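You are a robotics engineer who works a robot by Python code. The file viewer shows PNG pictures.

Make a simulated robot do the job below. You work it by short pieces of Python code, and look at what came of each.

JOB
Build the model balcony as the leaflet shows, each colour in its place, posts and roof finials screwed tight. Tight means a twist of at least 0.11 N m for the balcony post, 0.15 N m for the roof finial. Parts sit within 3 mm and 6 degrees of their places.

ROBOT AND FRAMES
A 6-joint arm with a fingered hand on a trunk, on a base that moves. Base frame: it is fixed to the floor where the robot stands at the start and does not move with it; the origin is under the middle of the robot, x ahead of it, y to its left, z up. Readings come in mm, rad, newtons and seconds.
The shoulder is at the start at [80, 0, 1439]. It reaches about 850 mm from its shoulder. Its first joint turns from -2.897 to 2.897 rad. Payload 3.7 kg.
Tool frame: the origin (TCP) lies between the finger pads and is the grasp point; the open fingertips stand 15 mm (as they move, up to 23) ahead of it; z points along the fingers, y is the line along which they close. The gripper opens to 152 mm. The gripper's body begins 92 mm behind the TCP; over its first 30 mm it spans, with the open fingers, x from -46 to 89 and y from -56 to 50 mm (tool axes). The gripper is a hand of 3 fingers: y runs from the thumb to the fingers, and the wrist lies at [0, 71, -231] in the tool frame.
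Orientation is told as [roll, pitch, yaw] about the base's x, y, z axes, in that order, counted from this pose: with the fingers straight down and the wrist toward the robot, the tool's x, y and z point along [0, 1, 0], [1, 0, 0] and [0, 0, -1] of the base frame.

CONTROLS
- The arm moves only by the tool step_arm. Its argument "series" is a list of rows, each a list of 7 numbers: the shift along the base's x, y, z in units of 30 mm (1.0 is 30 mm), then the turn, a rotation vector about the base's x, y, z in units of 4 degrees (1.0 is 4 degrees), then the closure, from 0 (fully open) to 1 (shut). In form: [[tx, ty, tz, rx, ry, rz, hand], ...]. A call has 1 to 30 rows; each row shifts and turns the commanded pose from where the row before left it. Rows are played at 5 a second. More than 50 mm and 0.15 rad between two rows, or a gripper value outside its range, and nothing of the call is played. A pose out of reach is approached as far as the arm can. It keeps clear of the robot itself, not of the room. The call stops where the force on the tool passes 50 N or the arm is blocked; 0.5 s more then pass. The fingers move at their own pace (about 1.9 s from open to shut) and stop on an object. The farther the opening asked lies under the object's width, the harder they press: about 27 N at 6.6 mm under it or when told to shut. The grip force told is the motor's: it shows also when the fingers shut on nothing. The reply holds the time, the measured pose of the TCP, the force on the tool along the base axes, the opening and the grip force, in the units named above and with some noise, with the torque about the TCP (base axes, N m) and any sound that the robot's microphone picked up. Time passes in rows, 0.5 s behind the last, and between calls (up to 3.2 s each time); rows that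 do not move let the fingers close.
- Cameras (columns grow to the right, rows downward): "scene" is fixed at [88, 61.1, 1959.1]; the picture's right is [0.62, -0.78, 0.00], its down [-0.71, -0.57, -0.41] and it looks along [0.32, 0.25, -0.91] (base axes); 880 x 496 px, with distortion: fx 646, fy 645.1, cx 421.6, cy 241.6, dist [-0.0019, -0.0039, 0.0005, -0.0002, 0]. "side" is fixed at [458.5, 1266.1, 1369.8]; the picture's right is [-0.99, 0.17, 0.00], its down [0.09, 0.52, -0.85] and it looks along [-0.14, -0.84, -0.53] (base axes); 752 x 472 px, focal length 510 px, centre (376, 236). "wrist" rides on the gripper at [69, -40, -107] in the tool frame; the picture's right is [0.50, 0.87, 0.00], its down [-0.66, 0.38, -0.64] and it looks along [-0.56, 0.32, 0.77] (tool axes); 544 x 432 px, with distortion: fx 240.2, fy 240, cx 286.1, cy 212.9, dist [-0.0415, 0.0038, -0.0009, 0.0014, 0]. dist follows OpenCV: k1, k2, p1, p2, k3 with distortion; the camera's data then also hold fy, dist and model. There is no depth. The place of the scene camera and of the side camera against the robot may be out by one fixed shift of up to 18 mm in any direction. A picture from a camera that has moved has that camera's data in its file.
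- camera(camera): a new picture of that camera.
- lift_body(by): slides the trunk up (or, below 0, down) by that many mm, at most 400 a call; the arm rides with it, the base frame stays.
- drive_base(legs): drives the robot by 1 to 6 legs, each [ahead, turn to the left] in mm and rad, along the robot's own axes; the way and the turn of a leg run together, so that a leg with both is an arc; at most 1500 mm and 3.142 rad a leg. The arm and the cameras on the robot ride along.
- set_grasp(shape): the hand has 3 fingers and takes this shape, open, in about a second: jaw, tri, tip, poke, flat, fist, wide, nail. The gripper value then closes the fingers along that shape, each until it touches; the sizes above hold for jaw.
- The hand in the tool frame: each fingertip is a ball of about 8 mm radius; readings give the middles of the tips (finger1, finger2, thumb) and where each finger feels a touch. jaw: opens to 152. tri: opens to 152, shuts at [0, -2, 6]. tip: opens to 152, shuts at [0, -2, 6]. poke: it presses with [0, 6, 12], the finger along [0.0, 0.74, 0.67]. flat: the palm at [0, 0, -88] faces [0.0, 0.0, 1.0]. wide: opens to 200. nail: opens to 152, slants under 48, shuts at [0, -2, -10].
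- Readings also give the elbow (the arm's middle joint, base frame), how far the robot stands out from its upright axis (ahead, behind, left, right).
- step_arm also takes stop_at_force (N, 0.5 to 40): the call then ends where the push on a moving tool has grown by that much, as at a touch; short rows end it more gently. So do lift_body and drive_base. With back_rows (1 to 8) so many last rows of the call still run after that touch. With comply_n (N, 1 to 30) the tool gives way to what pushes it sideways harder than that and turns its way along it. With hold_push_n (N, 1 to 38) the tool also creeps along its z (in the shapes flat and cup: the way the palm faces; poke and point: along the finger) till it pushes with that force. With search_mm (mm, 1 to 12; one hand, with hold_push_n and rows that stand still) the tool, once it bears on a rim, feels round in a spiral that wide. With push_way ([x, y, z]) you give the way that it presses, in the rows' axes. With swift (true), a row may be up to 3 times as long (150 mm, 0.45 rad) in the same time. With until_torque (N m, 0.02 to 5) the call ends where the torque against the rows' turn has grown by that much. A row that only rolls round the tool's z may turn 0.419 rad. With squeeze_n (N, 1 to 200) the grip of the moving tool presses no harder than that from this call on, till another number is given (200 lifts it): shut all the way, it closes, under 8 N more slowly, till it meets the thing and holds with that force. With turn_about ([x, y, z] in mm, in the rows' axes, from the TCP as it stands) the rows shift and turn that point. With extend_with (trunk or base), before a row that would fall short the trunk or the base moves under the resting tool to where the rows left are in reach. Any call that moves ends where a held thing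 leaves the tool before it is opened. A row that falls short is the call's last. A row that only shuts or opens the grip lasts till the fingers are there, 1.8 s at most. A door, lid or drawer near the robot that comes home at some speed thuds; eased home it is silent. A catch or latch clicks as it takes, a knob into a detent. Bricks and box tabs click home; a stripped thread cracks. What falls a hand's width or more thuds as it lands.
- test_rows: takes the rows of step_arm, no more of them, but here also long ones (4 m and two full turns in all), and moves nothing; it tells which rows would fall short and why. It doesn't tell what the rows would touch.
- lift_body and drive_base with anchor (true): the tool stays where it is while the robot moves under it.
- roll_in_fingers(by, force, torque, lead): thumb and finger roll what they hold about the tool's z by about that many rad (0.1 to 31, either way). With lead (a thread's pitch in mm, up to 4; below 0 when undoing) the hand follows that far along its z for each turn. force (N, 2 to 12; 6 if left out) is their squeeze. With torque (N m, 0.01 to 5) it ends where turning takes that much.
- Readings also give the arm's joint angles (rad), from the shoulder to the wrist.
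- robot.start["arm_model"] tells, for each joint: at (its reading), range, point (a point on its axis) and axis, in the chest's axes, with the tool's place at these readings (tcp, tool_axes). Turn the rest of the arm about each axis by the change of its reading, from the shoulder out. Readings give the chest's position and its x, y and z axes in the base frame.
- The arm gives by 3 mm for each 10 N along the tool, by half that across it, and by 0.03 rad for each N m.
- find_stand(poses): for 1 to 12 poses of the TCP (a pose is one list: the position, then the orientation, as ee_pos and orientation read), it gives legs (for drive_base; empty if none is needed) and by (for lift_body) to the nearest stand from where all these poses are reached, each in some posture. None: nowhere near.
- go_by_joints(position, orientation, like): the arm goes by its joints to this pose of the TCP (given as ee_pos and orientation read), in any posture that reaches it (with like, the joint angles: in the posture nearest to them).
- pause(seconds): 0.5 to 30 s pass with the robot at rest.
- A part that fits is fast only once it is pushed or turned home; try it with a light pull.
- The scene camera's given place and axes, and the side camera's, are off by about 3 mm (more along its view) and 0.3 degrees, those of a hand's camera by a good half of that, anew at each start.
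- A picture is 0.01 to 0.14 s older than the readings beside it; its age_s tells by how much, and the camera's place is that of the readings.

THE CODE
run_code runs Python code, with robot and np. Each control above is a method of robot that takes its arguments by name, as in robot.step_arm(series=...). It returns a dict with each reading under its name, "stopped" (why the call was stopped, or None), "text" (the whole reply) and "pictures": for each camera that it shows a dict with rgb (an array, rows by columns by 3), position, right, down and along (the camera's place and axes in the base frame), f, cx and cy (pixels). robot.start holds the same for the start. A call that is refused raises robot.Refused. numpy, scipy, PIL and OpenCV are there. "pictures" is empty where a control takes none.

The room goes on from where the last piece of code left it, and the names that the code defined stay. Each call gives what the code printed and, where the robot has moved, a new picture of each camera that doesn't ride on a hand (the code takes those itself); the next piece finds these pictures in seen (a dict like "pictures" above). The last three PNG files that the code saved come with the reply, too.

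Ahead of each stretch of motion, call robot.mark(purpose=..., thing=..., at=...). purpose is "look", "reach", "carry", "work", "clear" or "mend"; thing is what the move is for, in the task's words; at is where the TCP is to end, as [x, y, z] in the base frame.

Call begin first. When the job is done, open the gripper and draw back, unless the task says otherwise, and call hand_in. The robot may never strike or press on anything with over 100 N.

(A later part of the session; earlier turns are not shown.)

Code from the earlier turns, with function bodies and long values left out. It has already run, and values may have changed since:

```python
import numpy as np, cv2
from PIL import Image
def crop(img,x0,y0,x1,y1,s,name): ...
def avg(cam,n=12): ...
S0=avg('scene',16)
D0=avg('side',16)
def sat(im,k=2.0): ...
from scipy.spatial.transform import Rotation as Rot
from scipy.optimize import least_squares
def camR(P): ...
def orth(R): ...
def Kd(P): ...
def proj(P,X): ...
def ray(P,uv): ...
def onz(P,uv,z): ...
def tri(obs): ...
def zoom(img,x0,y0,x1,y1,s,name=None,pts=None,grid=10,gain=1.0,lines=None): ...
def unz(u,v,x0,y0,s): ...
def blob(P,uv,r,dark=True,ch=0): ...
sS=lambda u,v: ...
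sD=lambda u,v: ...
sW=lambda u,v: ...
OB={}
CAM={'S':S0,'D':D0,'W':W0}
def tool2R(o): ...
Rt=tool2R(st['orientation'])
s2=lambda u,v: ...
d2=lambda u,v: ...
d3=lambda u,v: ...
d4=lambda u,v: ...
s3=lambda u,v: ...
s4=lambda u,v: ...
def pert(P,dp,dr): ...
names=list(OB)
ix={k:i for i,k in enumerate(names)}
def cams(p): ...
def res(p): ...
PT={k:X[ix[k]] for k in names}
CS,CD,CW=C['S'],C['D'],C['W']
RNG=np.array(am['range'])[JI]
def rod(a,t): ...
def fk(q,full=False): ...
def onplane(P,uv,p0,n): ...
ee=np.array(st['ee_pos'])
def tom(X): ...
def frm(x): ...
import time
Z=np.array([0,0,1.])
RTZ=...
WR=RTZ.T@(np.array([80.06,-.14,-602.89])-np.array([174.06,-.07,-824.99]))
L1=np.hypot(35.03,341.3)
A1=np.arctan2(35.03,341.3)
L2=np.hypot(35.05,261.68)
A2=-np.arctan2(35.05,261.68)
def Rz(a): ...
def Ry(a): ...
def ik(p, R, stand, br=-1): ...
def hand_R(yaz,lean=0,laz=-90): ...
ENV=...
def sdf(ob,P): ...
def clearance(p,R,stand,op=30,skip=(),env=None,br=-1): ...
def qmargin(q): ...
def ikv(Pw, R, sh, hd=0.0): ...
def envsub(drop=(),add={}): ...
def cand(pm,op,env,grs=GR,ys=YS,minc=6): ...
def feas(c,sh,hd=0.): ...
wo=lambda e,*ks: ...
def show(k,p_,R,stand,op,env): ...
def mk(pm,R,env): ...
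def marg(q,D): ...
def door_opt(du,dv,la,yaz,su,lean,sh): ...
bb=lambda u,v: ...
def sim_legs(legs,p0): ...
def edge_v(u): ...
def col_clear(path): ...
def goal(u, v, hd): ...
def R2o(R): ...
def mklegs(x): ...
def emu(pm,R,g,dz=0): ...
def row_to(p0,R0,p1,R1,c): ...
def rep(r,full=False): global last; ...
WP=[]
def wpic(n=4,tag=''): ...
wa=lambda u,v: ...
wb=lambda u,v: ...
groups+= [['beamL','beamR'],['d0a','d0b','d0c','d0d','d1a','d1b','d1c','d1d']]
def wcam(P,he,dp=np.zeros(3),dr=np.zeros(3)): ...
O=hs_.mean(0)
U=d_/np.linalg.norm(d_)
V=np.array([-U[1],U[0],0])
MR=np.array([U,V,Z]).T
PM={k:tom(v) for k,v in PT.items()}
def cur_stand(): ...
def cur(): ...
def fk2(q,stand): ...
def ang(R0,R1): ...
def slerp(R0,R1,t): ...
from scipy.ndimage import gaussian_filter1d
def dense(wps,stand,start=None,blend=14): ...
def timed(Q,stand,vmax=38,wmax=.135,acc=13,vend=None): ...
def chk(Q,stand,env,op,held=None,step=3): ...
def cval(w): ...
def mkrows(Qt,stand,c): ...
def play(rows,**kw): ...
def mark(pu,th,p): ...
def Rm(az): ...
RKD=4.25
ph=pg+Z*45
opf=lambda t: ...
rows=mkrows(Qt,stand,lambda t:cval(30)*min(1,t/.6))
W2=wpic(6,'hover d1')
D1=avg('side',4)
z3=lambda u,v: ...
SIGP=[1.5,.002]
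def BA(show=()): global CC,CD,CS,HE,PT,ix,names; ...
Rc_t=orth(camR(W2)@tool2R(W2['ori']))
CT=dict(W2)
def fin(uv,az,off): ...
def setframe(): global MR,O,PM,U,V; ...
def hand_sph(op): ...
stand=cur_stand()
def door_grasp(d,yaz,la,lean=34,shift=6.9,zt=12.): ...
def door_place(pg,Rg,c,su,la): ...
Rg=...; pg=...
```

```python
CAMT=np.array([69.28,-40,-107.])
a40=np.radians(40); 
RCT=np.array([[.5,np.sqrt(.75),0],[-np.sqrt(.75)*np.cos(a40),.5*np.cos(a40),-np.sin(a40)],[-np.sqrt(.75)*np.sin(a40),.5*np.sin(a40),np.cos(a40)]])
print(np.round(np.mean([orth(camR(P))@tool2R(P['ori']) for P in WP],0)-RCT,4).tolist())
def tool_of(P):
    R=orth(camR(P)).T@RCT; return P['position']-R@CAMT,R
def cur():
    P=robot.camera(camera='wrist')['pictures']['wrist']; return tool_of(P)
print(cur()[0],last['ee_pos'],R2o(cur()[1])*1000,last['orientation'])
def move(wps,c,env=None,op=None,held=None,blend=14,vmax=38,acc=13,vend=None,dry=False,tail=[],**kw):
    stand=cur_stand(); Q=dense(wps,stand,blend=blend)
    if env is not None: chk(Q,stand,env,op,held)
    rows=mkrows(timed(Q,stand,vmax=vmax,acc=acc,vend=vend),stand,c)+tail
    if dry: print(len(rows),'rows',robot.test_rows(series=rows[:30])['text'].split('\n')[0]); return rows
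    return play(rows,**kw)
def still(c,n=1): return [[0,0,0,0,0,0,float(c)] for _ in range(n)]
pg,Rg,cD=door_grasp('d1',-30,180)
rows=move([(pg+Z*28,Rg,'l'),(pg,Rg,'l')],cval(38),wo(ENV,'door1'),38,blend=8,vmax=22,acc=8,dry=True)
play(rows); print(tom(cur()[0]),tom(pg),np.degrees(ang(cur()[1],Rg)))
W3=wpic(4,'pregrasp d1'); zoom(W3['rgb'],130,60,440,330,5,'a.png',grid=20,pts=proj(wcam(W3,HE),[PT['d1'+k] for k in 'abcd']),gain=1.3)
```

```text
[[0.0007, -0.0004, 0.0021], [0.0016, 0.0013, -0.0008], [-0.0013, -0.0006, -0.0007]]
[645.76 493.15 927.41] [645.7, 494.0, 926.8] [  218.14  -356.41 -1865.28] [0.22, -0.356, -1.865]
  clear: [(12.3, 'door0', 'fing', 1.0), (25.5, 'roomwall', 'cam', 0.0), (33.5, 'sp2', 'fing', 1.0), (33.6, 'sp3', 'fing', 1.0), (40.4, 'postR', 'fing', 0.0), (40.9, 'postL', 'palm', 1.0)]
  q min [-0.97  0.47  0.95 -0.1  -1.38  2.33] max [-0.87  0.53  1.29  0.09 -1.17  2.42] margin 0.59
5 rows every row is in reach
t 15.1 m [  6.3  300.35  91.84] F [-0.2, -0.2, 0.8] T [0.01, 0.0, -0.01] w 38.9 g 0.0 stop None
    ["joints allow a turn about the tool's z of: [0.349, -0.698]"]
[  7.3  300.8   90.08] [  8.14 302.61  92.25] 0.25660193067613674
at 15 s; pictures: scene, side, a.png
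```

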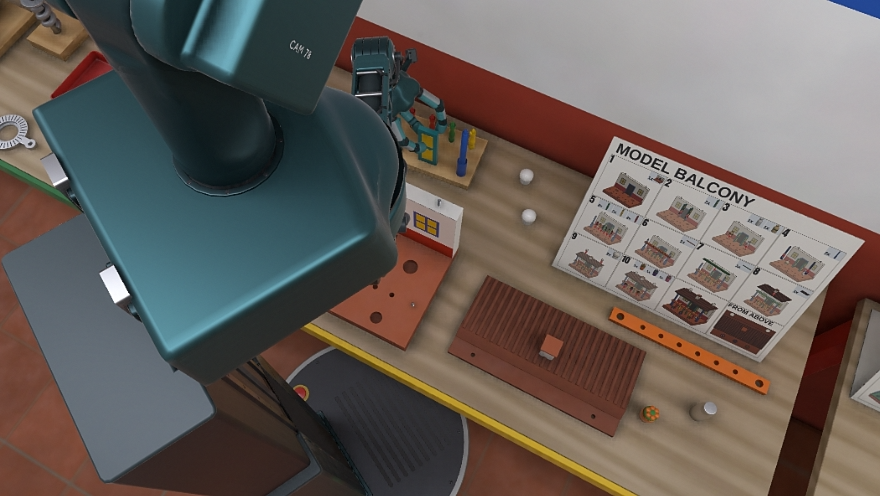

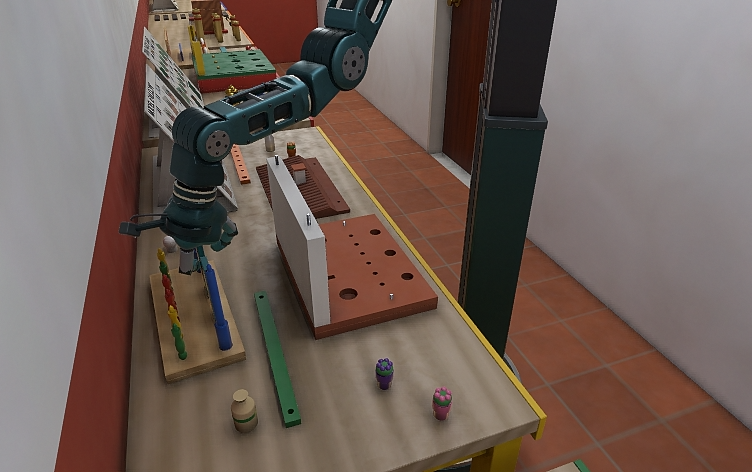

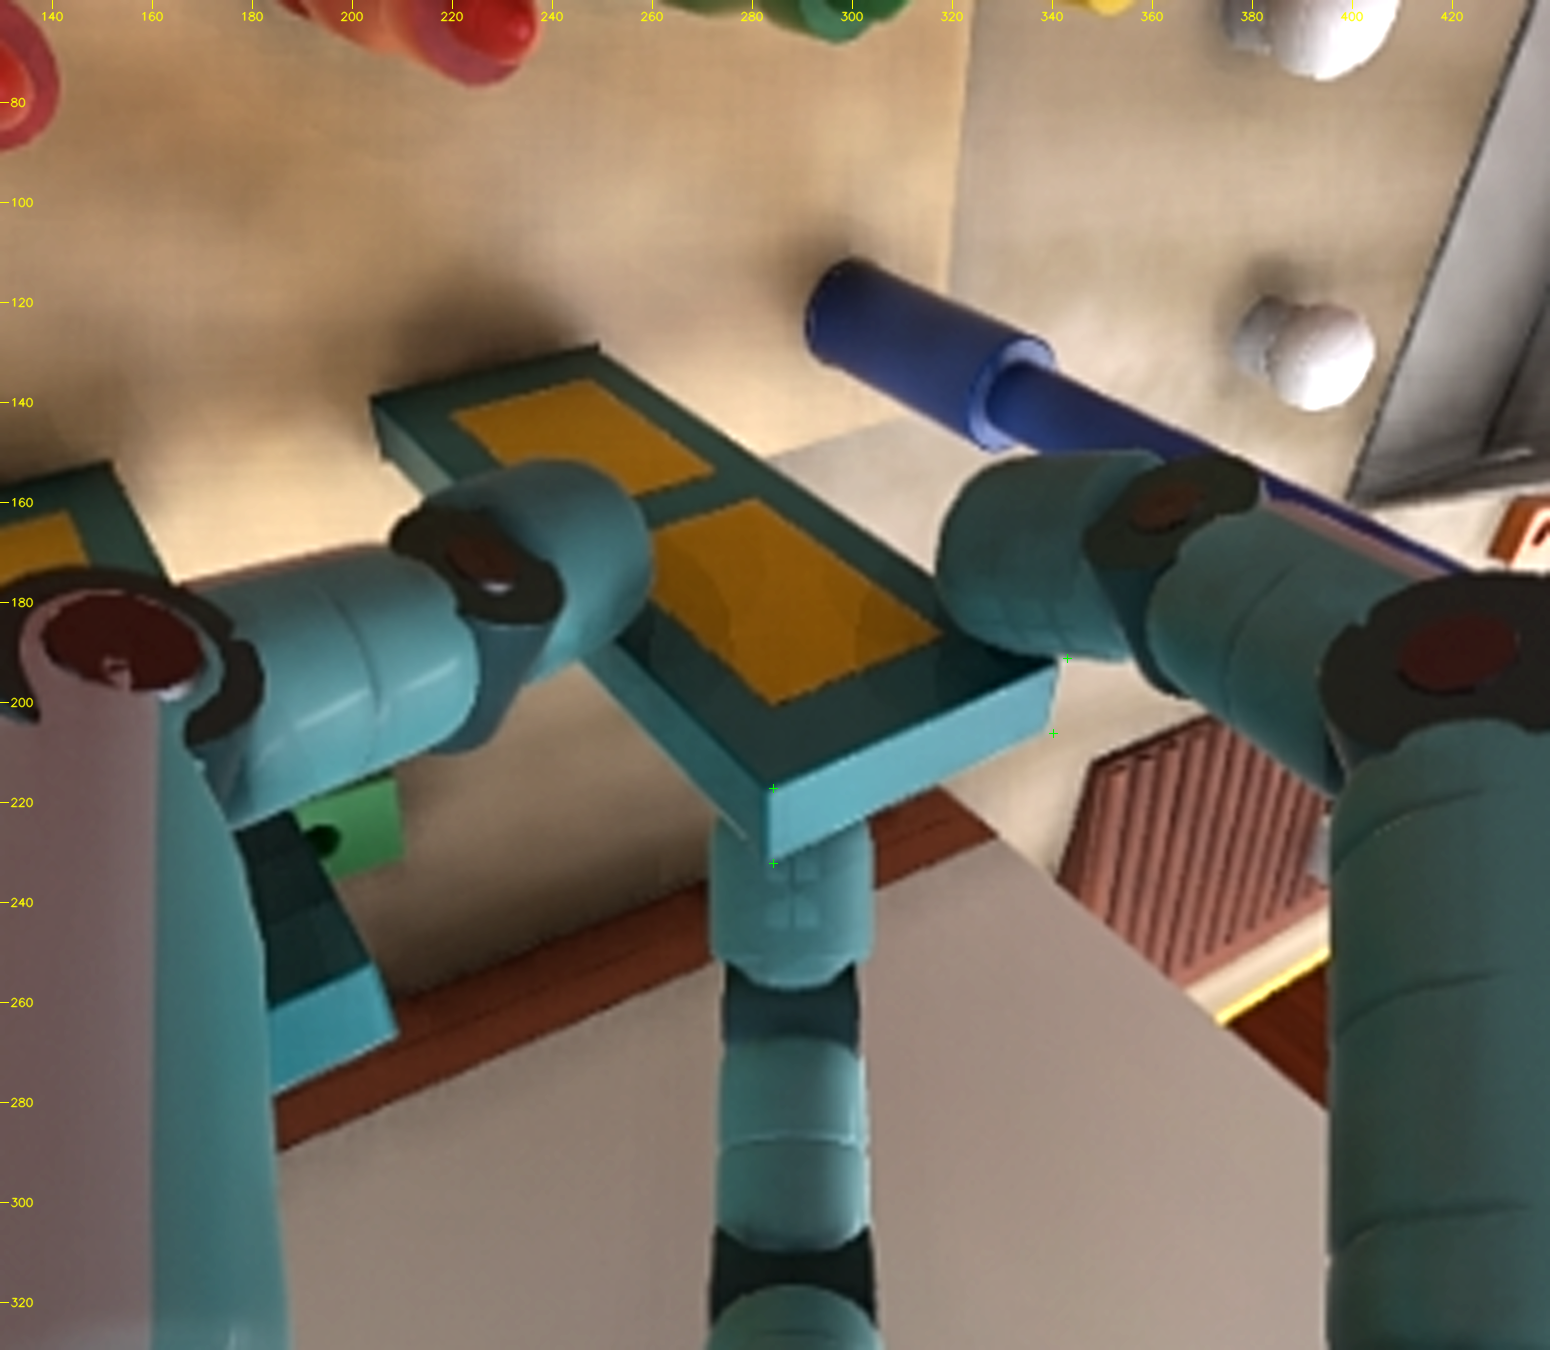

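```python
print(tom(cur()[0]))
z5=lambda u,v:unz(u,v,130,60,5)
CAM['W3']=W3
for k,uv in {'d1a':(768,862),'d1b':(768,793),'d1c':(1057,661),'d1d':(1049,729),'d0c':(371,963),'d0d':(398,1034),'beamR':(321,841),'fin1':(1320,356),'roofC1':(1092,764)}.items(): OB[k]['W3']=z5(*uv)
BA(['W3','W2']); setframe(); print(O)
for d in ('d0','d1'):
    c=np.mean([PM[d+x] for x in 'abcd'],0); print(d,c,[PM[d+x] for x in 'abcd'])
print(tom(onz(CC['W3'],[z5(370,398),z5(601,344),z5(381,456)],O[2]-10)))
print(tom(tool_of(W3)[0]),tom(cur()[0]))
```

```text
[  7.3  300.8   90.08]
HE [-1.38  0.02 -0.58 -0.57  1.8  -0.06]
[[-0.06  0.19 -0.07 -1.15  0.69  0.1 ]
 [-0.41 -0.75  0.05  1.75 -0.9  -0.46]
 [ 0.06  0.35 -0.25  0.41  0.65  0.3 ]
 [ 0.41  0.12  0.46 -1.41  0.28  0.01]]
O shift [-0.12 -0.1  -0.29]
W3 {'fin1': [-0.1, 0.1], 'roofC1': [1.3, -0.0], 'beamR': [-0.0, 0.0], 'd0c': [-0.1, -0.1], 'd0d': [-0.0, -0.0], 'd1a': [0.0, 0.1], 'd1b': [-0.0, -0.1], 'd1c': [0.3, -0.1], 'd1d': [-0.2, 0.4]}
W2 {'wstudR': [0.3, 0.2], 'sp1': [0.1, 0.1], 'sp2': [-0.0, 0.0], 'sp3': [-0.1, -0.1], 'sp4': [0.0, 0.0], 'sp5': [0.1, 0.1], 'rkBR': [-0.3, -0.0], 'fin0': [0.3, 0.1], 'fin1': [-0.1, -0.3], 'can': [-0.1, 0.4], 'railL': [0.1, -0.2], 'railR': [-0.1, 0.1], 'roofC1': [-0.2, -0.1], 'd0a': [-0.0, -0.0], 'd0b': [0.0, 0.1], 'd1c': [-0.4, 0.0], 'd1d': [0.2, -0.7]}
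[343.64 444.26 786.57]
d0 [-64.48 293.12 104.43] [array([-83.97, 286.14, 104.39]), array([-84.45, 296.57, 104.38]), array([-45.27, 299.92, 104.53]), array([-44.23, 289.87, 104.44])]
d1 [ 15.3  298.99 104.42] [array([ -4.07, 292.47, 104.37]), array([ -4.86, 302.24, 104.44]), array([ 34.41, 305.78, 104.45]), array([ 35.7 , 295.45, 104.43])]
[[ -5.41 302.82 -10.  ]
 [ 36.   305.83 -10.  ]
 [ -4.93 292.87 -10.  ]]
[  7.46 300.9   90.37] [  7.46 300.9   90.37]
at 15 s; pictures: none, as the robot has not moved
```

```python
pg,Rg,cD=door_grasp('d1',-30,180); p0,R0=cur(); pg=pg-Z*0.7
r=play([row_to(p0,R0,pg,Rg,cval(30))]+still(1.0,2),squeeze_n=18); print(r['text']); print(tom(cur()[0]),tom(pg))
W4=wpic(4,'grasp d1'); zoom(W4['rgb'],130,60,440,330,5,'a.png',grid=20,pts=proj(wcam(W4,HE),[PT['d1'+k] for k in 'abcd']),gain=1.3)
```

```text
t 16.9 m [  7.86 303.33  93.73] F [0.6, -0.2, -0.1] T [-0.01, 0.05, 0.0] w 11.0 g 18.3 stop None
    ['mean force: [0.07, 0.38, 0.23]', 'touch: [[3.9, 8.3, 5.8], [-9.9, 5.5, 6.1], [-5.8, -7.0, 5.5]]', "joints allow a turn about the tool's z of: [0.349, -0.698]"]
time_s: 16.9
ee_pos: [642.5, 496.7, 880.3]
orientation: [0.322, -0.507, -1.899]
force: [0.6, -0.2, -0.1]
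mean force: [0.07, 0.38, 0.23]
ft_torque: [-0.01, 0.05, 0.0]
gripper_width: 11.0
grasp_force: 18.3
shape: tip
fingertips: [[8.2, 5.5, 4.8], [-14.9, 8.5, 6.5], [-1.0, -11.2, 4.7]]
touch: [[3.9, 8.3, 5.8], [-9.9, 5.5, 6.1], [-5.8, -7.0, 5.5]]
joint angles: [-0.965, 0.534, 0.0, 0.951, -0.098, -1.173, 2.409]
elbow: [385.2, 398.8, 1164.0]
joints allow a turn about the tool's z of: [0.349, -0.698]
trunk travel left (down, up): [-799.0, 41.0]
robot x, y, heading: [152.0, 300.4, -0.298]
stands out: [468.0, 268.0, 458.0, 304.0]
chest position: [149.1, 297.9, 1438.0]
chest axes: [[0.9564, -0.292, -0.0001], [0.292, 0.9564, -0.0002], [0.0001, 0.0001, 1.0]]
[  7.09 302.31  92.05] [  8.1  302.76  91.72]
at 17 s; pictures: scene, side, a.png
```

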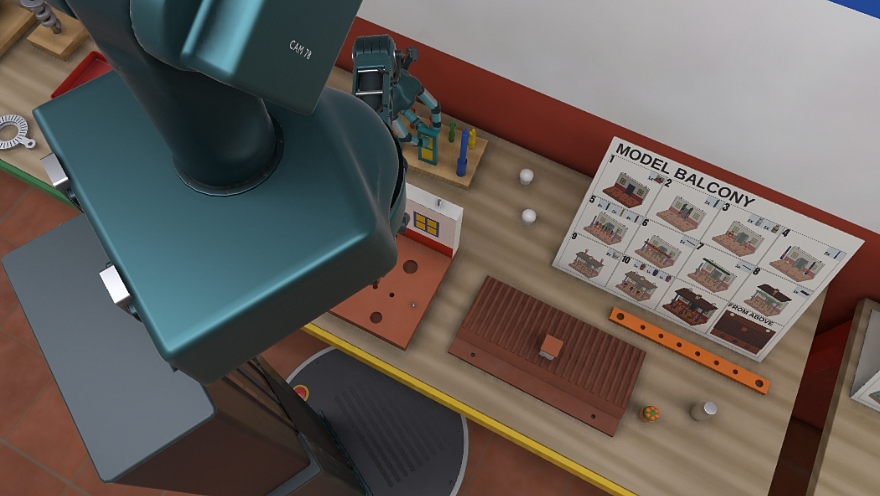

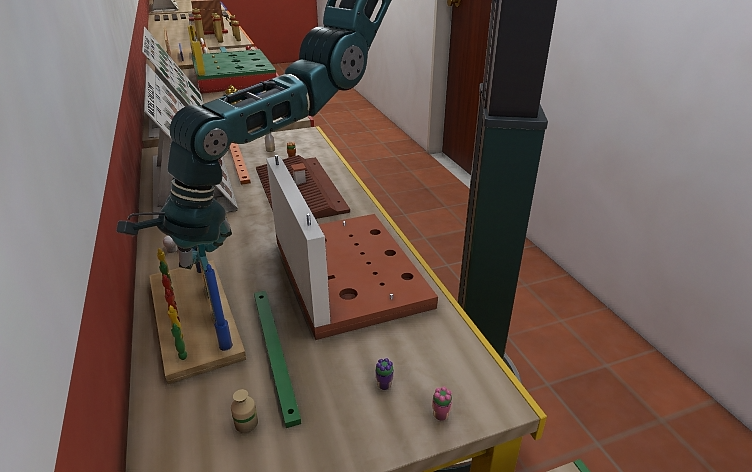

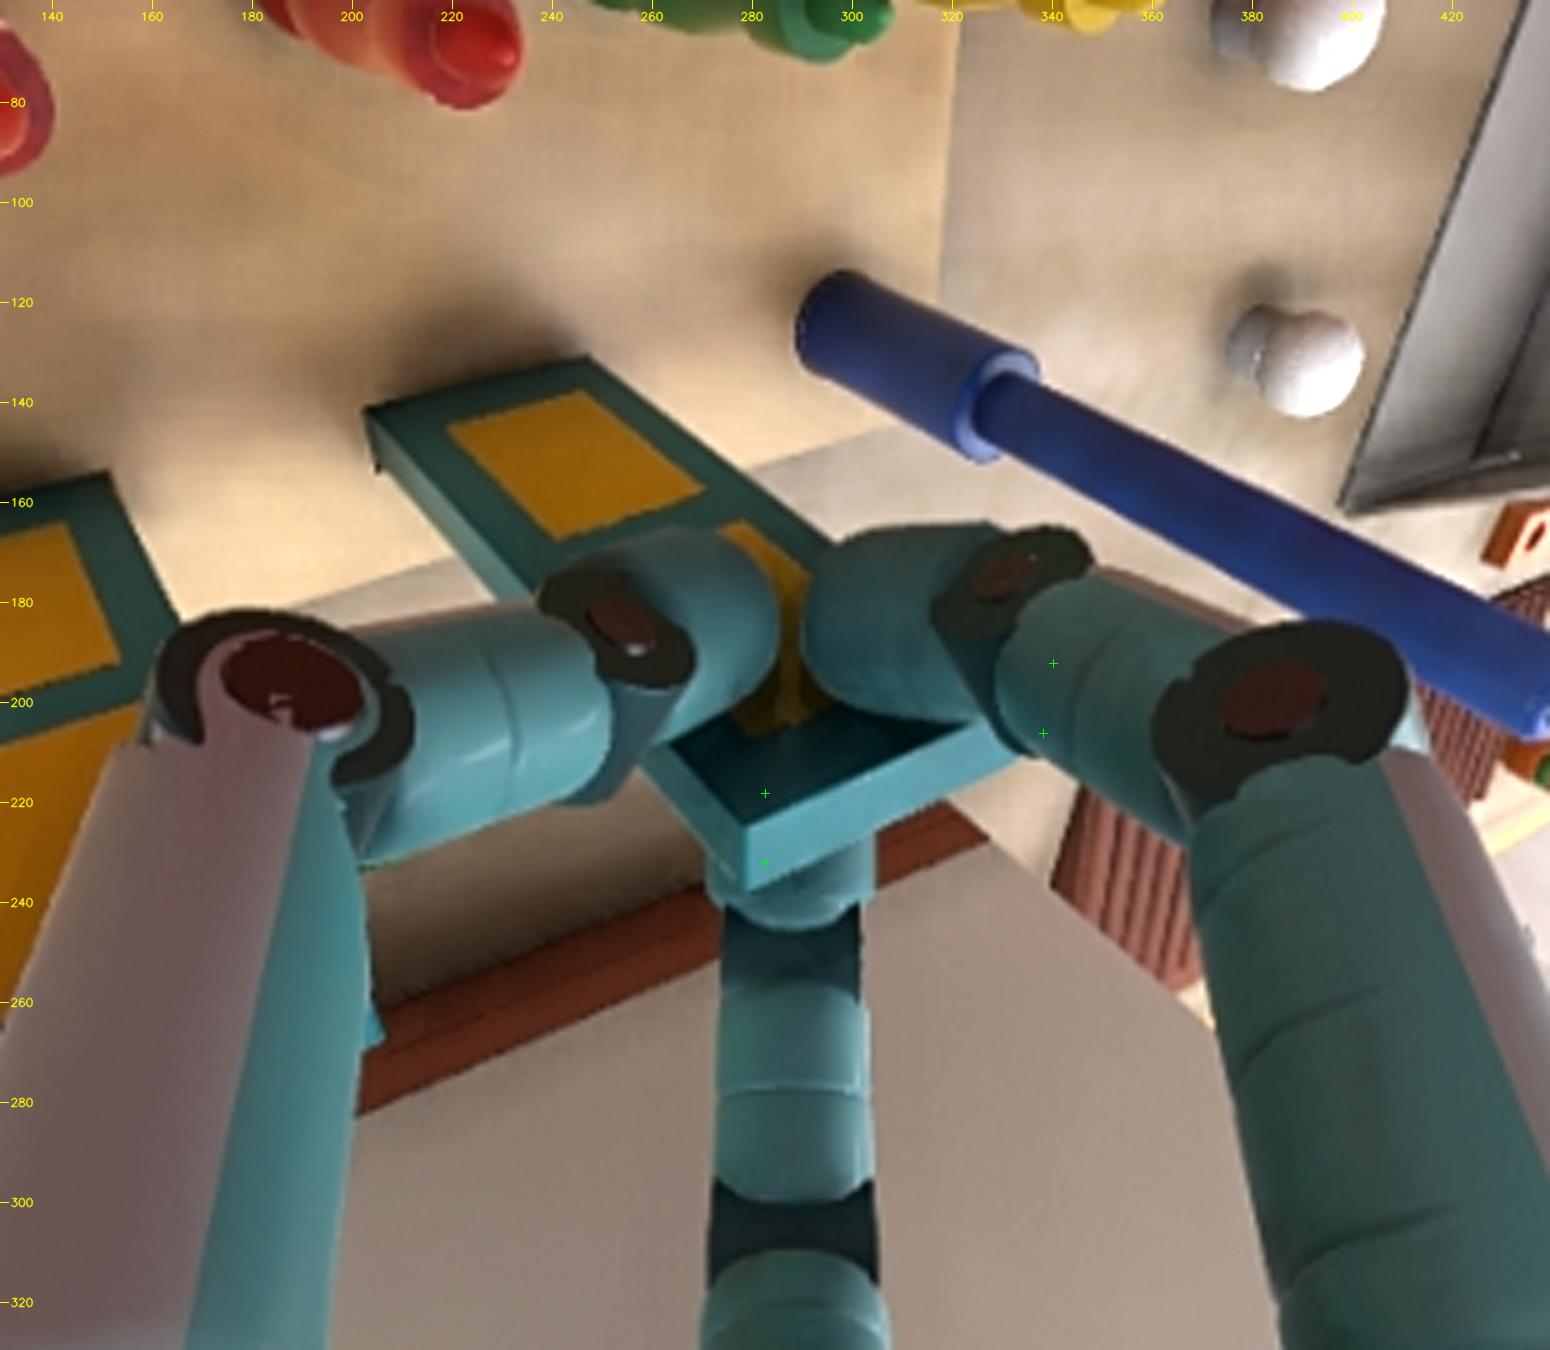

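```python
from scipy.optimize import minimize
from scipy.interpolate import BSpline
def Rzv(a):
    c,s=np.cos(a),np.sin(a);o=np.zeros_like(a);return np.stack([np.stack([c,-s,o],1),np.stack([s,c,o],1),np.stack([o,o,o+1],1)],1)
def Ryv(a):
    c,s=np.cos(a),np.sin(a);o=np.zeros_like(a);return np.stack([np.stack([c,o,s],1),np.stack([o,o+1,o],1),np.stack([-s,o,c],1)],1)
def fkv(Q,stand):
    sh,hd=stand; az=hd-Q[:,0]; au=Q[:,1]+A1; af=Q[:,1]+Q[:,2]+A2; ca,sa=np.cos(az),np.sin(az)
    el=sh+L1*np.c_[np.sin(au)*ca,np.sin(au)*sa,-np.cos(au)]; w=el+L2*np.c_[np.sin(af)*ca,np.sin(af)*sa,-np.cos(af)]
    R=Rzv(az)@Ryv(-(Q[:,1]+Q[:,2]))@Rzv(-Q[:,3])@Ryv(-Q[:,4])@Rzv(-Q[:,5])@RTZ
    return w-R@WR,R,el,w
def clear_v(Q,stand,env,S):
    p,R,el,w=fkv(Q,stand); P=p[:,None]+np.einsum('sk,njk->nsj',S[:,:3],R)
    F=np.stack([el+(w-el)*t for t in (0,.2,.4,.6,.8)],1); P=np.concatenate([P,F],1); rad=np.r_[S[:,3],[56]*5]
    Pm=tom(P.reshape(-1,3)); lo,hi=Pm.min(0),Pm.max(0)
    d=np.min([sdf(ob,Pm) for ob in env.values()],0).reshape(len(Q),-1)-rad
    return d.min(1),p,R
def nearenv(env,qa,qb,stand,rad=330):
    p,R,el,w=fkv(np.linspace(qa,qb,8),stand); P=tom(np.vstack([p,w,el,(w+el)/2]))
    return {k:v for k,v in env.items() if sdf(v,P).min()<rad}
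def transit(qa,qb,stand,env,op,held=None,want=22,nc=3,lift=60,da=None,db=None,upright=None,verbose=True):
    S=hand_sph(op)[0]; S=S[(np.arange(len(S))%2==0)|(S[:,3]>17.5)]
    if held is not None: S=np.vstack([S,held])
    env=nearenv(env,qa,qb,stand,200); n=nc+2; k=3; kn=np.r_[[0]*k,np.linspace(0,1,n-k+1),[1]*k]; ts=np.linspace(0,1,33)
    Bm=BSpline.design_matrix(ts,kn,k).toarray(); gre=np.array([kn[i+1:i+k+1].mean() for i in range(n)])
    c0=clear_v(np.array([qa,qb]),stand,env,S)[0]; mq=min(.07,qmargin(qa),qmargin(qb))
    def ctrl(x): return np.vstack([qa,x.reshape(nc,6),qb])
    def resid(x):
        Q=Bm@ctrl(x); d,p,R=clear_v(Q,stand,env,S)
        dp=np.diff(p,axis=0); sa=np.r_[0,np.cumsum(np.linalg.norm(dp,axis=1))]
        need=np.minimum(want,np.minimum(c0[0]-.5+.3*sa,c0[1]-.5+.3*(sa[-1]-sa)))
        r=[dp.ravel()/6,np.diff(R,axis=0).ravel()*150/6,np.diff(Q,axis=0).ravel()*60/6,np.maximum(0,need-d)*2.5,
           np.maximum(0,RNG[:,0]+mq-Q).ravel()*400,np.maximum(0,Q-RNG[:,1]+mq).ravel()*400,np.maximum(0,Q[:,4]+.3)*300,np.maximum(0,-.62-Q[:,1])*300,np.maximum(0,.4-Q[:,2])*100]
        if da is not None: r.append((dp[0]/np.linalg.norm(dp[0])-da)*12)
        if db is not None: r.append((dp[-1]/np.linalg.norm(dp[-1])-db)*12)
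        if upright is not None: r.append(((R@upright[0])[:,:2]*upright[1]).ravel())
        return np.concatenate(r)
    best=None
    for lf in (lift,lift*2.5,0):
        X=[]
        for t in gre[1:-1]:
            q=qa+(qb-qa)*t; p,R=fk2(q,stand); q2=ik(p+Z*lf*np.sin(np.pi*t)**.5,R,stand)[0]
            X.append(q2 if np.abs(q2-q).max()<1.3 else q)
        s=least_squares(resid,np.ravel(X),diff_step=None,x_scale=.1,max_nfev=40)
        if best is None or s.cost<best.cost: best=s
    return BSpline.design_matrix(np.linspace(0,1,300),kn,k).toarray()@ctrl(best.x)
def lin(p0,R0,p1,R1,stand):
    n=int(max(np.linalg.norm(p1-p0)/2,ang(R0,R1)/.007,2))
    return np.array([ik(p0+(p1-p0)*t,slerp(R0,R1,t),stand)[0] for t in np.arange(n+1)/n])
def resample(Q,stand,ds=2.):
    p,R,_,_=fkv(Q,stand); d=np.maximum(np.linalg.norm(np.diff(p,axis=0),axis=1),np.abs(np.diff(Q,axis=0)).max(1)*200); s=np.r_[0,np.cumsum(d+1e-9)]
    x=np.linspace(0,s[-1],max(3,int(s[-1]/ds)+1)); return np.array([np.interp(x,s,Q[:,j]) for j in range(6)]).T
def smooth(Q,blend=8):
    k=min(len(Q)-1,int(blend*2)); E=np.vstack([2*Q[0]-Q[k:0:-1],Q,2*Q[-1]-Q[-2:-k-2:-1]])
    return gaussian_filter1d(E,blend/2,axis=0,mode='nearest',truncate=k/(blend/2))[k:-k]
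def route(pe,Re,env,op,held=None,out=None,inn=None,start=None,stand=None,want=22,blend=8,**kw):
    """straight out by vector out, free transit, straight in by vector inn, ending at pe,Re"""
    stand=stand or cur_stand(); p0,R0=start or cur(); parts=[]
    pa=p0+out if out is not None else p0; pb=pe-inn if inn is not None else pe
    if out is not None: parts.append(lin(p0,R0,pa,R0,stand))
    qa=ik(pa,R0,stand)[0]; qb,_,_,D=ik(pb,Re,stand); D=max(D,ik(pe,Re,stand)[3])
    if D>603: print('  !! out of reach',D)
    un=lambda v:None if v is None else v/np.linalg.norm(v)
    parts.append(transit(qa,qb,stand,env,op,held,want,da=un(out),db=un(inn),**kw))
    if inn is not None: parts.append(lin(pb,Re,pe,Re,stand))
    Q=smooth(resample(np.vstack(parts),stand),blend); chk(Q,stand,env,op,held,step=4)
    p,R,_,_=fkv(Q,stand); print('  length %.0f top %.0f'%(np.linalg.norm(np.diff(p,axis=0),axis=1).sum(),tom(p)[:,2].max()))
    return Q
def runQ(Q,c,vmax=38,acc=13,vend=None,tail=[],dry=False,**kw):
    stand=cur_stand(); rows=mkrows(timed(Q,stand,vmax=vmax,acc=acc,vend=vend),stand,c)+tail
    t=robot.test_rows(series=rows[:30])['text'].split('\n')[0]; print(len(rows),'rows:',t)
    if dry or t!='every row is in reach': return rows
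    return play(rows,**kw)
pgrasp,Rgrasp=cur()
ps,Rs=door_place(pgrasp,Rgrasp,cD,-35.7,180)
mark('carry','door leaf',ps)
play([row_to(pgrasp,Rgrasp,pgrasp+Z*8,Rgrasp,1.)]*3,stop_at_force=8)
W5=wpic(4,'lift d1'); zoom(W5['rgb'],130,60,440,330,5,'a.png',grid=20,gain=1.3); print(last['fingertips'])
```

```text
t 18.2 m [  7.57 304.41 116.03] F [-0.4, -0.1, 0.3] T [0.01, 0.01, 0.02] w 11.6 g 18.5 stop None
    ['touch: [[2.1, 3.7, 6.7], [-11.4, 6.1, 5.5], [-1.8, -2.7, 3.0]]', "joints allow a turn about the tool's z of: [0.524, -0.873]"]
[[5.8, 3.9, 3.1], [-15.2, 9.1, 6.7], [-0.4, -6.4, 3.3]]
at 18 s; pictures: scene, side, a.png
```

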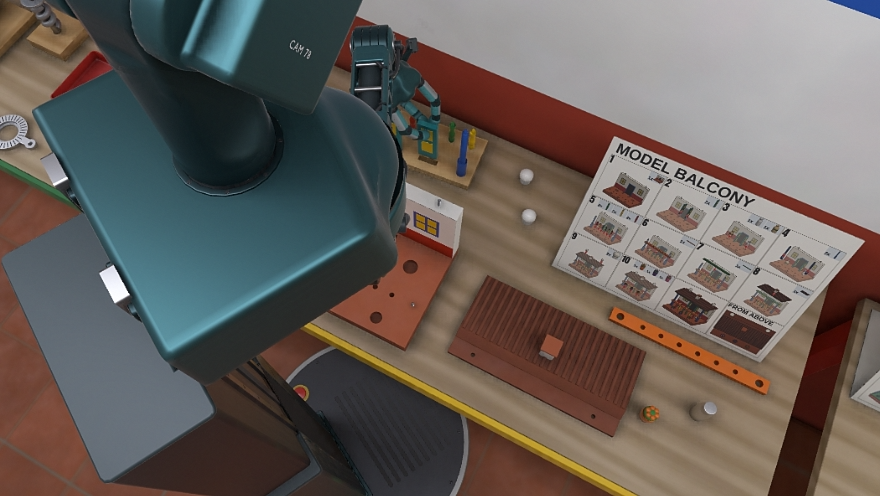

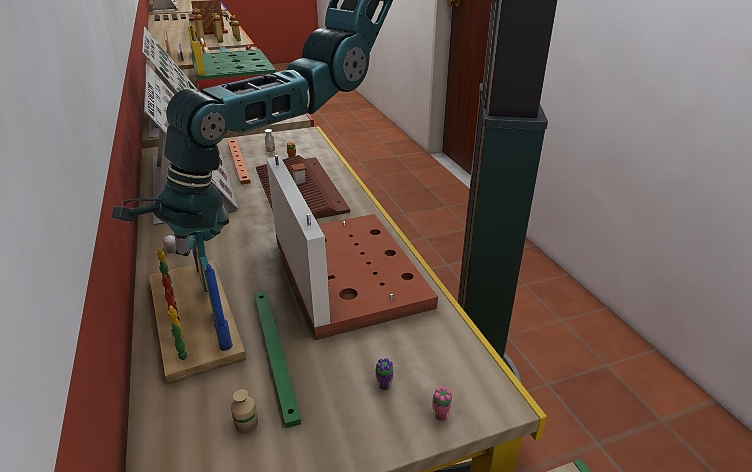

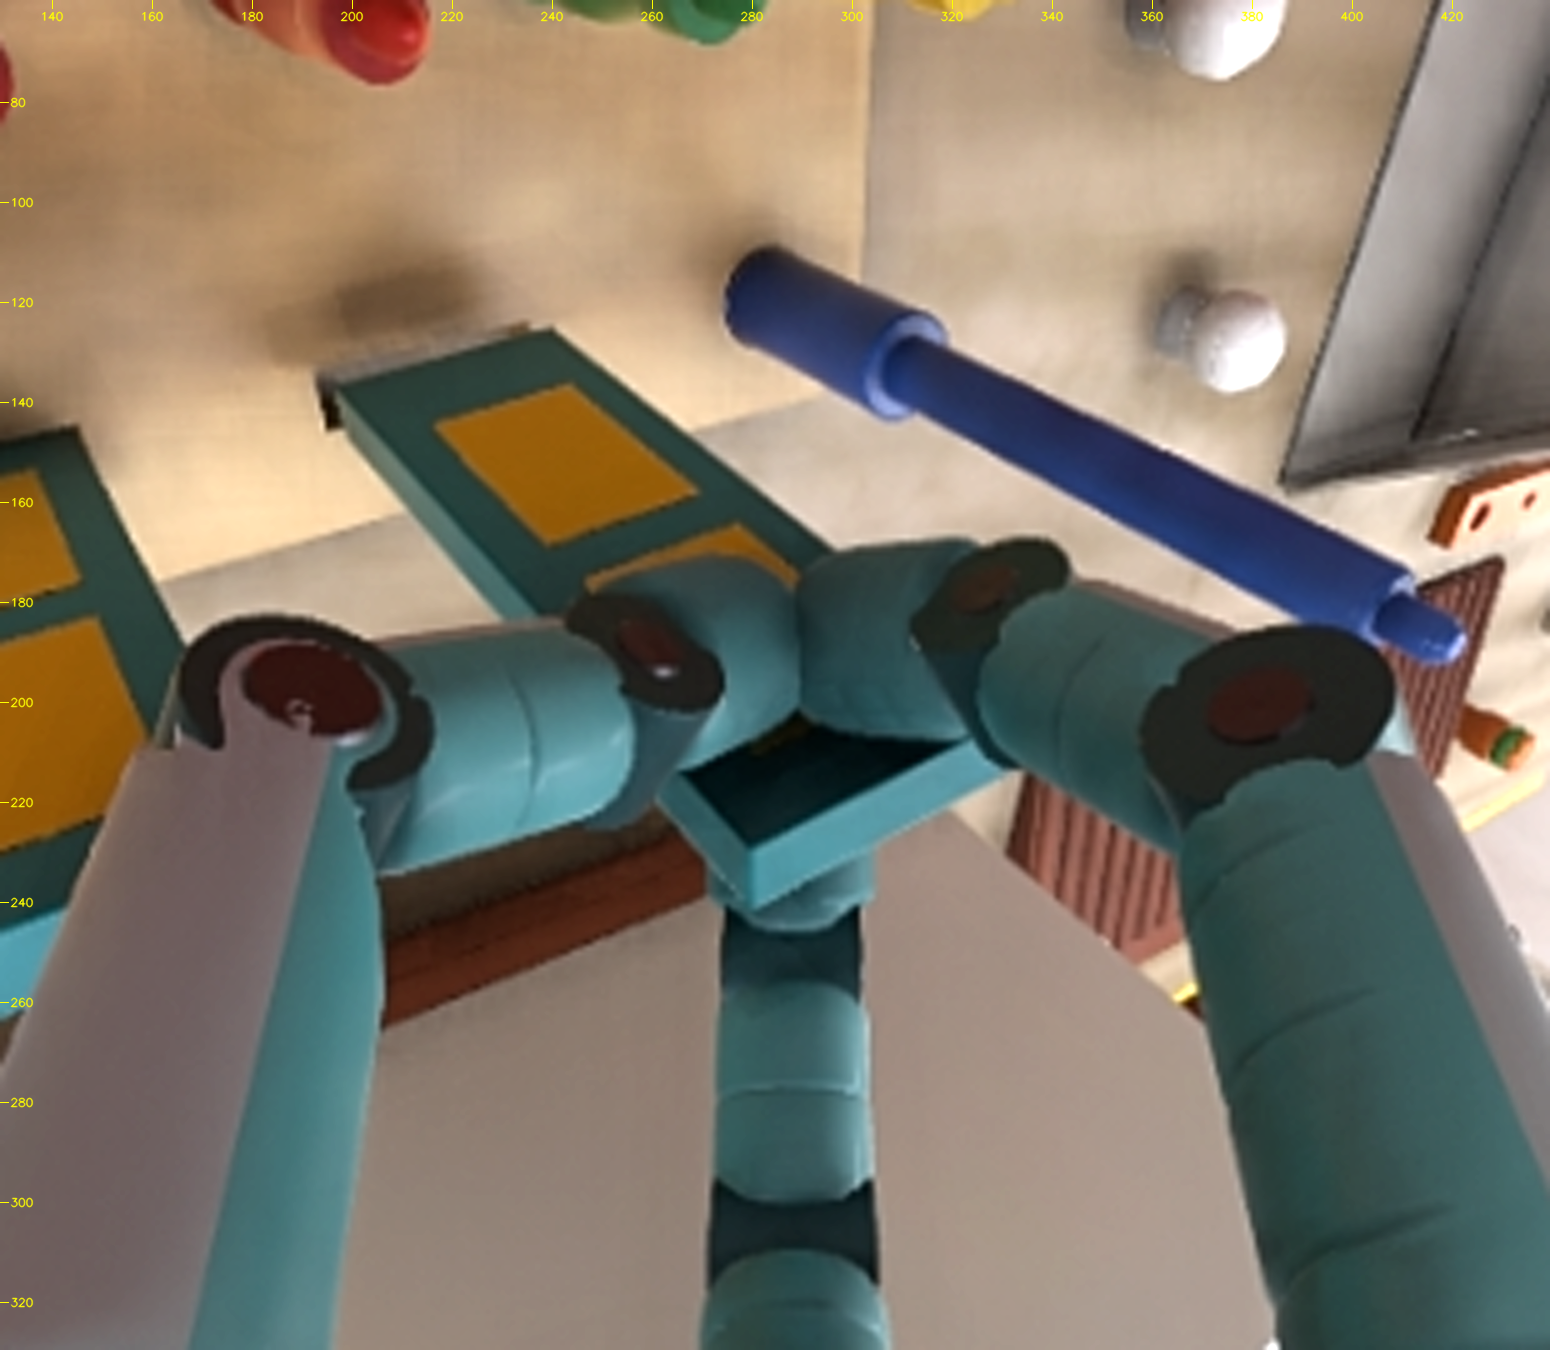

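```python
# door frame: x along width (rack +U), y thickness (rack +V), z up, origin top centre
cD=np.mean([PM['d1'+x] for x in 'abcd'],0); RD=MR@Rz(np.radians(RKD)); pD=frm(cD)
DW,DT=39.7,9.7
pan={'l1':(451,413),'l2':(591,379),'l3':(715,469),'u2':(755,499),'u3':(942,633),'u4':(773,705)}
for k,uv in pan.items(): print(k,(onplane(CC['W3'],z5(*uv),pD+RD[:,1]*(DT/2+.3),RD[:,1])-pD)@RD)
def camtool(): # wrist camera in the tool frame, with the hand-eye correction
    P=dict(W2); P['position']=CAMT.copy(); P['right'],P['down'],P['along']=RCT; return wcam(P,HE)
CT=camtool()
```

```text
l1 [ -11.64    5.15 -102.02]
l2 [  12.73    5.15 -101.78]
l3 [ 12.5    5.15 -62.41]
u2 [ 12.29   5.15 -51.57]
u3 [ 12.39   5.15 -11.79]
u4 [-11.75   5.15 -11.18]
at 18 s; pictures: none, as the robot has not moved
```

```python
from scipy.ndimage import map_coordinates
def find_edges(img,uv,nrm,rng=3.,minstr=4.):
    s=np.arange(-rng-1,rng+1.01,.25); X=uv[:,None,0]+nrm[:,None,0]*s; Y=uv[:,None,1]+nrm[:,None,1]*s
    tg=np.c_[-nrm[:,1],nrm[:,0]]
    pr=np.stack([sum(map_coordinates(img[...,c],[Y+tg[:,None,1]*o,X+tg[:,None,0]*o],order=1,mode='nearest') for o in (-.6,0,.6))/3 for c in range(3)],-1)
    pr=gaussian_filter1d(pr,1.6,axis=1,mode='nearest'); gm=np.linalg.norm(np.gradient(pr,.25,axis=1),axis=2)
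    gw=gm*np.exp(-.5*(s/(rng*1.1))**2); i=gw[:,4:-4].argmax(1)+4; n=np.arange(len(i))
    for _ in range(3):
        i=np.clip(i+np.argmax([gm[n,i-1],gm[n,i],gm[n,i+1]],0)-1,2,len(s)-3)
    a,b,c=gm[n,i-1],gm[n,i],gm[n,i+1]; off=s[i]+.25*np.clip(.5*(a-c)/np.minimum(a-2*b+c,-1e-6),-1,1)
    ok=(b>minstr)&(np.abs(off)<rng)&(uv[:,0]>3)&(uv[:,0]<img.shape[1]-4)&(uv[:,1]>3)&(uv[:,1]<img.shape[0]-4)
    return off,ok
def segs(L,step=2.):
    P=[];T=[]
    for a,b in L:
        a,b=np.array(a,float),np.array(b,float); n=max(2,int(np.linalg.norm(b-a)/step))
        for t in (np.arange(n)+.5)/n: P.append(a+(b-a)*t);T.append((b-a)/np.linalg.norm(b-a))
    return np.array(P),np.array(T)
def handmask(P,grow=3):
    # finger and palm pixels, from the fingertip readings
    m=np.zeros((432,544),np.uint8)
    for j,az in enumerate((30,150,270)):
        r=np.hypot(*P['tips'][j][:2]); S,T=hand_sph(2*(r-8)); S=S[j*13:(j+1)*13-1]
        pts=proj(CT,S[:,:3]); dist=(S[:,:3]-CT['position'])@CT['along']; rr=S[:,3]*240/np.maximum(dist,15)*1.08+grow
        for i in range(len(S)):
            if dist[i]>20: cv2.circle(m,(int(pts[i,0]),int(pts[i,1])),int(rr[i]),1,-1)
    m[332:]=1; m[170:,75:195]|=np.uint8(np.mgrid[170:432,75:195][0]>215); m[215:,385:500]=1
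    return m
def efit(views,model,x0,prior,rngs=(5,3,1.5,1.2),out=None,minstr=4.,box=None,s=5,quiet=False):
    """views: list of (cam,img,mask). model(x,j)-> (pts,tangents,cam) ; fits x to image edges"""
    x=np.array(x0,float); x0=x.copy(); prior=np.array(prior,float)
    for rg in rngs:
        obs=[]
        for j,(img,mask) in enumerate(views):
            Pn,Tn,cam=model(x,j); uv=proj(cam,Pn); t=proj(cam,Pn+Tn*.05)-uv; t/=np.linalg.norm(t,axis=1,keepdims=True)+1e-12; nr=np.c_[-t[:,1],t[:,0]]
            off,ok=find_edges(img,uv,nr,rg,minstr); ok&=(Pn-cam['position'])@cam['along']>20
            if mask is not None: ok&=mask[np.clip(uv[:,1].astype(int),0,img.shape[0]-1),np.clip(uv[:,0].astype(int),0,img.shape[1]-1)]==0
            obs.append((uv+nr*off[:,None],nr,ok))
        def res(x):
            r=[]
            for j,(e,nr,ok) in enumerate(obs):
                Pn,Tn,cam=model(x,j); r.append((((proj(cam,Pn)-e)*nr).sum(1))[ok]/.3)
            return np.concatenate(r+[(x-x0)/prior])
        sol=least_squares(res,x,loss='cauchy',f_scale=1.5 if rg<2 else 4,x_scale=prior); x=sol.x
    rr=sol.fun[:-len(x)]*.3
    try: sd=np.sqrt(np.diag(np.linalg.inv(sol.jac.T@sol.jac)))
    except Exception: sd=None
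    if not quiet: print('  efit n',len(rr),'med %.2f'%np.median(np.abs(rr)),'inl %.2f'%np.mean(np.abs(rr)<.6),'x',x,'sd',sd)
    if out:
        Pn,Tn,cam=model(x,0); uv=proj(cam,Pn)[obs[0][2]]; img=views[0][0]
        if box is None: box=(max(0,int(uv[:,0].min())-25),max(0,int(uv[:,1].min())-25),min(img.shape[1],int(uv[:,0].max())+25),min(img.shape[0],int(uv[:,1].max())+25)); s=max(2,min(8,int(1400/max(box[2]-box[0],box[3]-box[1]))))
        c=zoom(np.clip(img,0,255).astype(np.uint8),*box,s,None,grid=20,gain=1.25)
        for p_ in uv: cv2.circle(c,(int(round((p_[0]-box[0]+.5)*s-.5)),int(round((p_[1]-box[1]+.5)*s-.5))),1,(0,255,0) ,-1)
        Image.fromarray(c).save(out)
    return x
def door_edges(campos,H):
    w,t=DW/2,DT/2; L=[]; sy=np.sign(campos[1]); sx=np.sign(campos[0]); y=sy*t
    L+=[((-w,y,0),(w,y,0)),((-w,-y,0),(w,-y,0)),((-w,-t,0),(-w,t,0)),((w,-t,0),(w,t,0)),((-w,y,0),(-w,y,-H)),((w,y,0),(w,y,-H)),((-w,y,-H),(w,y,-H))]
    if abs(campos[0])>w+8: L+=[((sx*w,-y,0),(sx*w,-y,-H)),((sx*w,-t,-H),(sx*w,t,-H))]
    yp=sy*(t+.3)
    for z0,z1 in ((-11.5,-51.6),(-62.3,-101.9)): L+=[((-12.1,yp,z0),(12.1,yp,z0)),((-12.1,yp,z1),(12.1,yp,z1)),((-12.1,yp,z0),(-12.1,yp,z1)),((12.1,yp,z0),(12.1,yp,z1))]
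    return L
def fit_door(P,p0,R0,H=126.,sH=.01,out=None,rngs=(6,4,2,1.2),sig=(3,.05)):
    cp=(CT['position']-p0)@R0; Pm,Tm=segs(door_edges(cp,126.),2.)
    def model(x,j):
        R=Rot.from_rotvec(x[3:6]/100).as_matrix()@R0; Q=Pm.copy(); Q[:,2]=np.where(Q[:,2]<-104,-104+(Q[:,2]+104)*(x[6]-104)/22,Q[:,2])
        return p0+x[:3]+Q@R.T,Tm@R.T,CT
    x=efit([(P['f32'],handmask(P))],model,[0]*6+[H],[sig[0]]*3+[sig[1]*100]*3+[sH],rngs,out,minstr=2.5)
    return p0+x[:3],Rot.from_rotvec(x[3:6]/100).as_matrix()@R0,x[6]
# start from the four corners seen in the picture
pt0=(pD-pgrasp)@Rgrasp; Rt0=Rgrasp.T@RD
def pnp_obj(p0,R0,pts,uvs,cam=None):
    cam=cam or CT
    f=lambda x:np.r_[(proj(cam,p0+x[:3]+np.array(pts)@(Rot.from_rotvec(x[3:]/100).as_matrix()@R0).T)-np.array(uvs)).ravel()/.4,x/5]
    s=least_squares(f,np.zeros(6)); print('  pnp res',np.abs(s.fun[:-6]).max()*.4); x=s.x
    return p0+x[:3],Rot.from_rotvec(x[3:]/100).as_matrix()@R0
pt1,Rt1=pnp_obj(pt0,Rt0,[(-DW/2,DT/2,0),(-DW/2,-DT/2,0),(-12.1,5.15,-101.9),(12.1,5.15,-101.9),(12.1,5.15,-62.3),(-12.1,5.15,-62.3),(12.1,5.15,-51.6),(-12.1,5.15,-51.6)],[z5(*u) for u in [(751,851),(751,909),(434,425),(572,383),(699,491),(549,547),(739,523),(584,581)]])
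print((onplane(CT,[z5(336,391),z5(553,329)],pt1+Rt1[:,1]*DT/2,Rt1[:,1])-pt1)@Rt1)
pDt,RDt,DH=fit_door(W5,pt1,Rt1,126,5,'a.png',rngs=(3,2,1.2))
print(pDt,pt0,np.degrees(Rot.from_matrix(Rt0.T@RDt).as_rotvec()),DH)
```

```text
pnp res 0.6914517129941657
[[ -20.94    4.85 -122.85]
 [  19.13    4.85 -123.21]]
  efit n 206 med 0.12 inl 0.95 x [  1.05  -0.71  -1.52  -0.03  -0.76   0.14 124.12] sd [0.28 0.24 0.38 0.34 0.24 0.22 0.29]
[-2.24 14.93 -7.48] [ 3.27 13.67 -5.83] [3.39 0.71 2.45] 124.1176528057006
at 18 s; pictures: a.png
```

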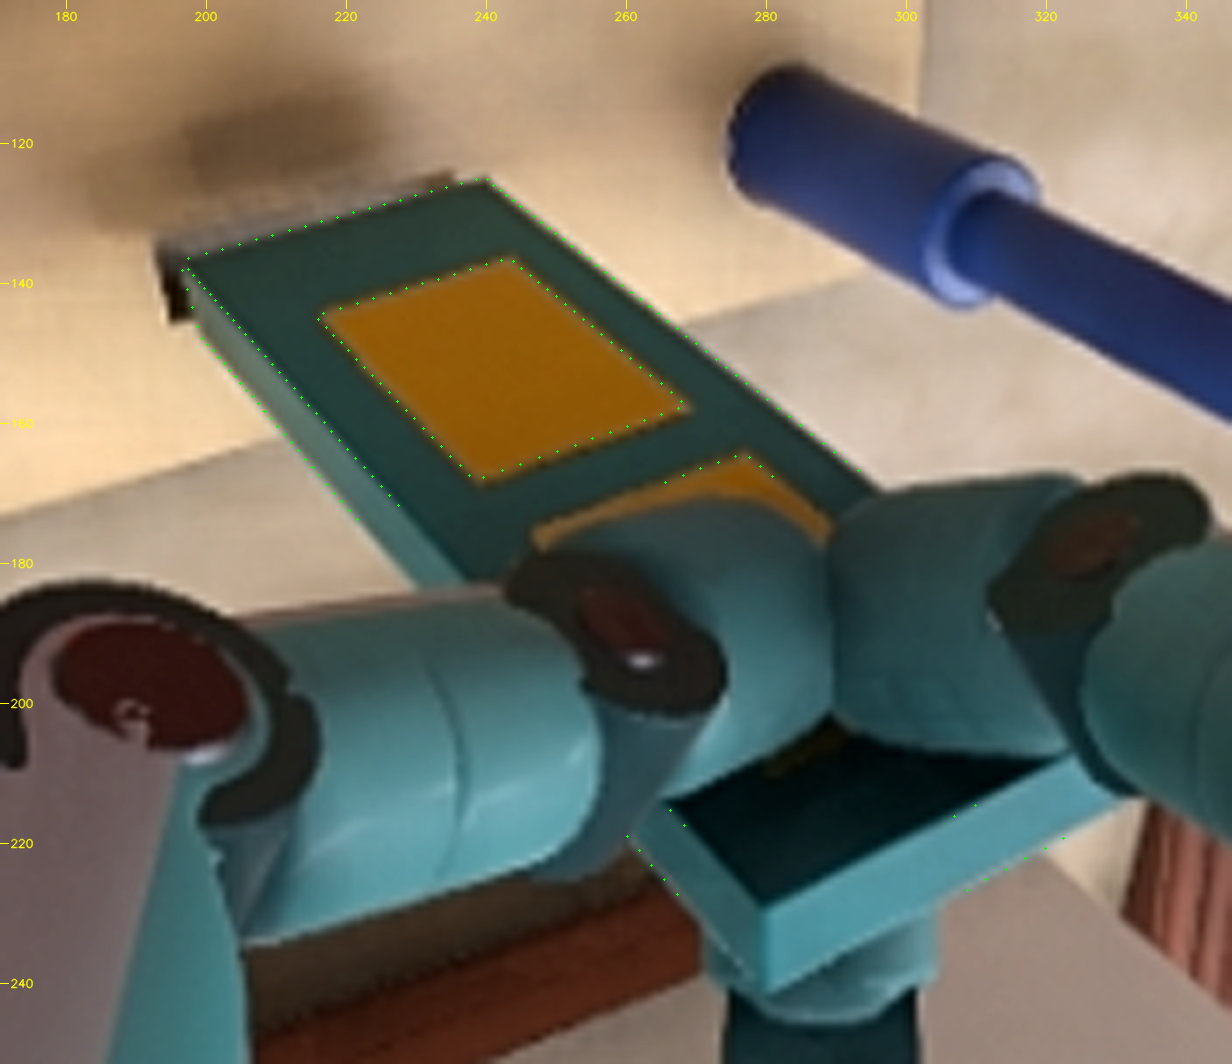

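```python
def door_sph(p,R,H=124):
    pts=np.array([(x,0,z) for x in (-14,0,14) for z in np.linspace(-6,-H+6,9)]); return np.c_[p+pts@R.T,np.full(len(pts),7.)]
def tool_for(pobj,Robj,pt,Rt_):   # tool pose that puts the held object's frame at pobj,Robj
    R=Robj@Rt_.T; return pobj-R@pt,R
RslotA=MR@Rz(np.pi/2)
ps,Rs=tool_for(frm([-35.7,94.8,113.6]),RslotA,pDt,RDt)
ENV=wo(ENV,'door1')
show('final',tom(ps),Rs,cur_stand(),14,ENV); show('open',tom(ps),Rs,cur_stand(),24,ENV)
t0=time.time()
Q=route(ps+Z*20-V*2,Rs,ENV,12,held=door_sph(pDt,RDt),out=Z*20,inn=-Z*18+V*8,want=20); print(time.time()-t0)
p_,R_,_,_=fkv(Q,cur_stand()); print(np.c_[tom(p_),np.degrees(np.arccos((R_@RDt[:,2])[:,2])),Q][::25])
rows=runQ(Q,1.,vmax=34,dry=True)
```

```text
final [-1.32 -0.2   1.96  0.19 -1.58  1.3 ] 398 [(4.1, 'wall', 'fing'), (41.4, 'wsL', 'fing'), (77.7, 'floor', 'fing')]
        open [-1.32 -0.2   1.96  0.19 -1.58  1.3 ] 398 [(1.1, 'wall', 'fing'), (39.7, 'wsL', 'fing'), (75.1, 'floor', 'fing')]
  clear: [(5.4, 'wall', 'held', 1.0), (6.7, 'wall', 'fing', 1.0), (8.6, 'floor', 'held', 1.0), (15.0, 'rack', 'held', 0.0), (17.2, 'door0', 'fing', 0.0), (22.2, 'door0', 'held', 0.22)]
  q min [-1.77 -0.2   1.06 -0.38 -1.94  1.32] max [-0.97  0.52  2.49  0.19 -1.27  2.4 ] margin 0.07
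  length 531 top 301
13.767584562301636
[[  7.99 304.39 116.98   3.58  -0.97   0.52   1.06  -0.1   -1.27   2.4 ]
 [  6.8  301.05 157.54   5.34  -0.98   0.47   1.3   -0.1   -1.43   2.34]
 [ -4.16 283.78 194.07   9.    -1.05   0.39   1.55  -0.13  -1.54   2.27]
 [-20.23 253.12 229.55  13.2   -1.15   0.31   1.78  -0.19  -1.65   2.2 ]
 [-33.98 215.12 259.1   17.01  -1.27   0.23   1.99  -0.26  -1.74   2.15]
 [-42.87 171.9  282.74  20.07  -1.41   0.15   2.18  -0.32  -1.82   2.11]
 [-46.07 124.55 298.44  21.84  -1.56   0.06   2.34  -0.37  -1.88   2.08]
 [-45.36  75.26 296.95  20.6   -1.72  -0.04   2.47  -0.37  -1.93   2.06]
 [-46.41  45.83 261.07  14.33  -1.76  -0.14   2.46  -0.23  -1.91   1.96]
 [-48.55  51.14 211.73   8.01  -1.64  -0.19   2.34  -0.06  -1.84   1.76]
 [-47.28  67.49 164.9    2.96  -1.47  -0.2    2.2    0.1   -1.76   1.52]
 [-44.53  86.88 121.99   0.    -1.33  -0.2    2.05   0.19  -1.66   1.32]]
19 rows: every row is in reach
at 18 s; pictures: scene, side
```

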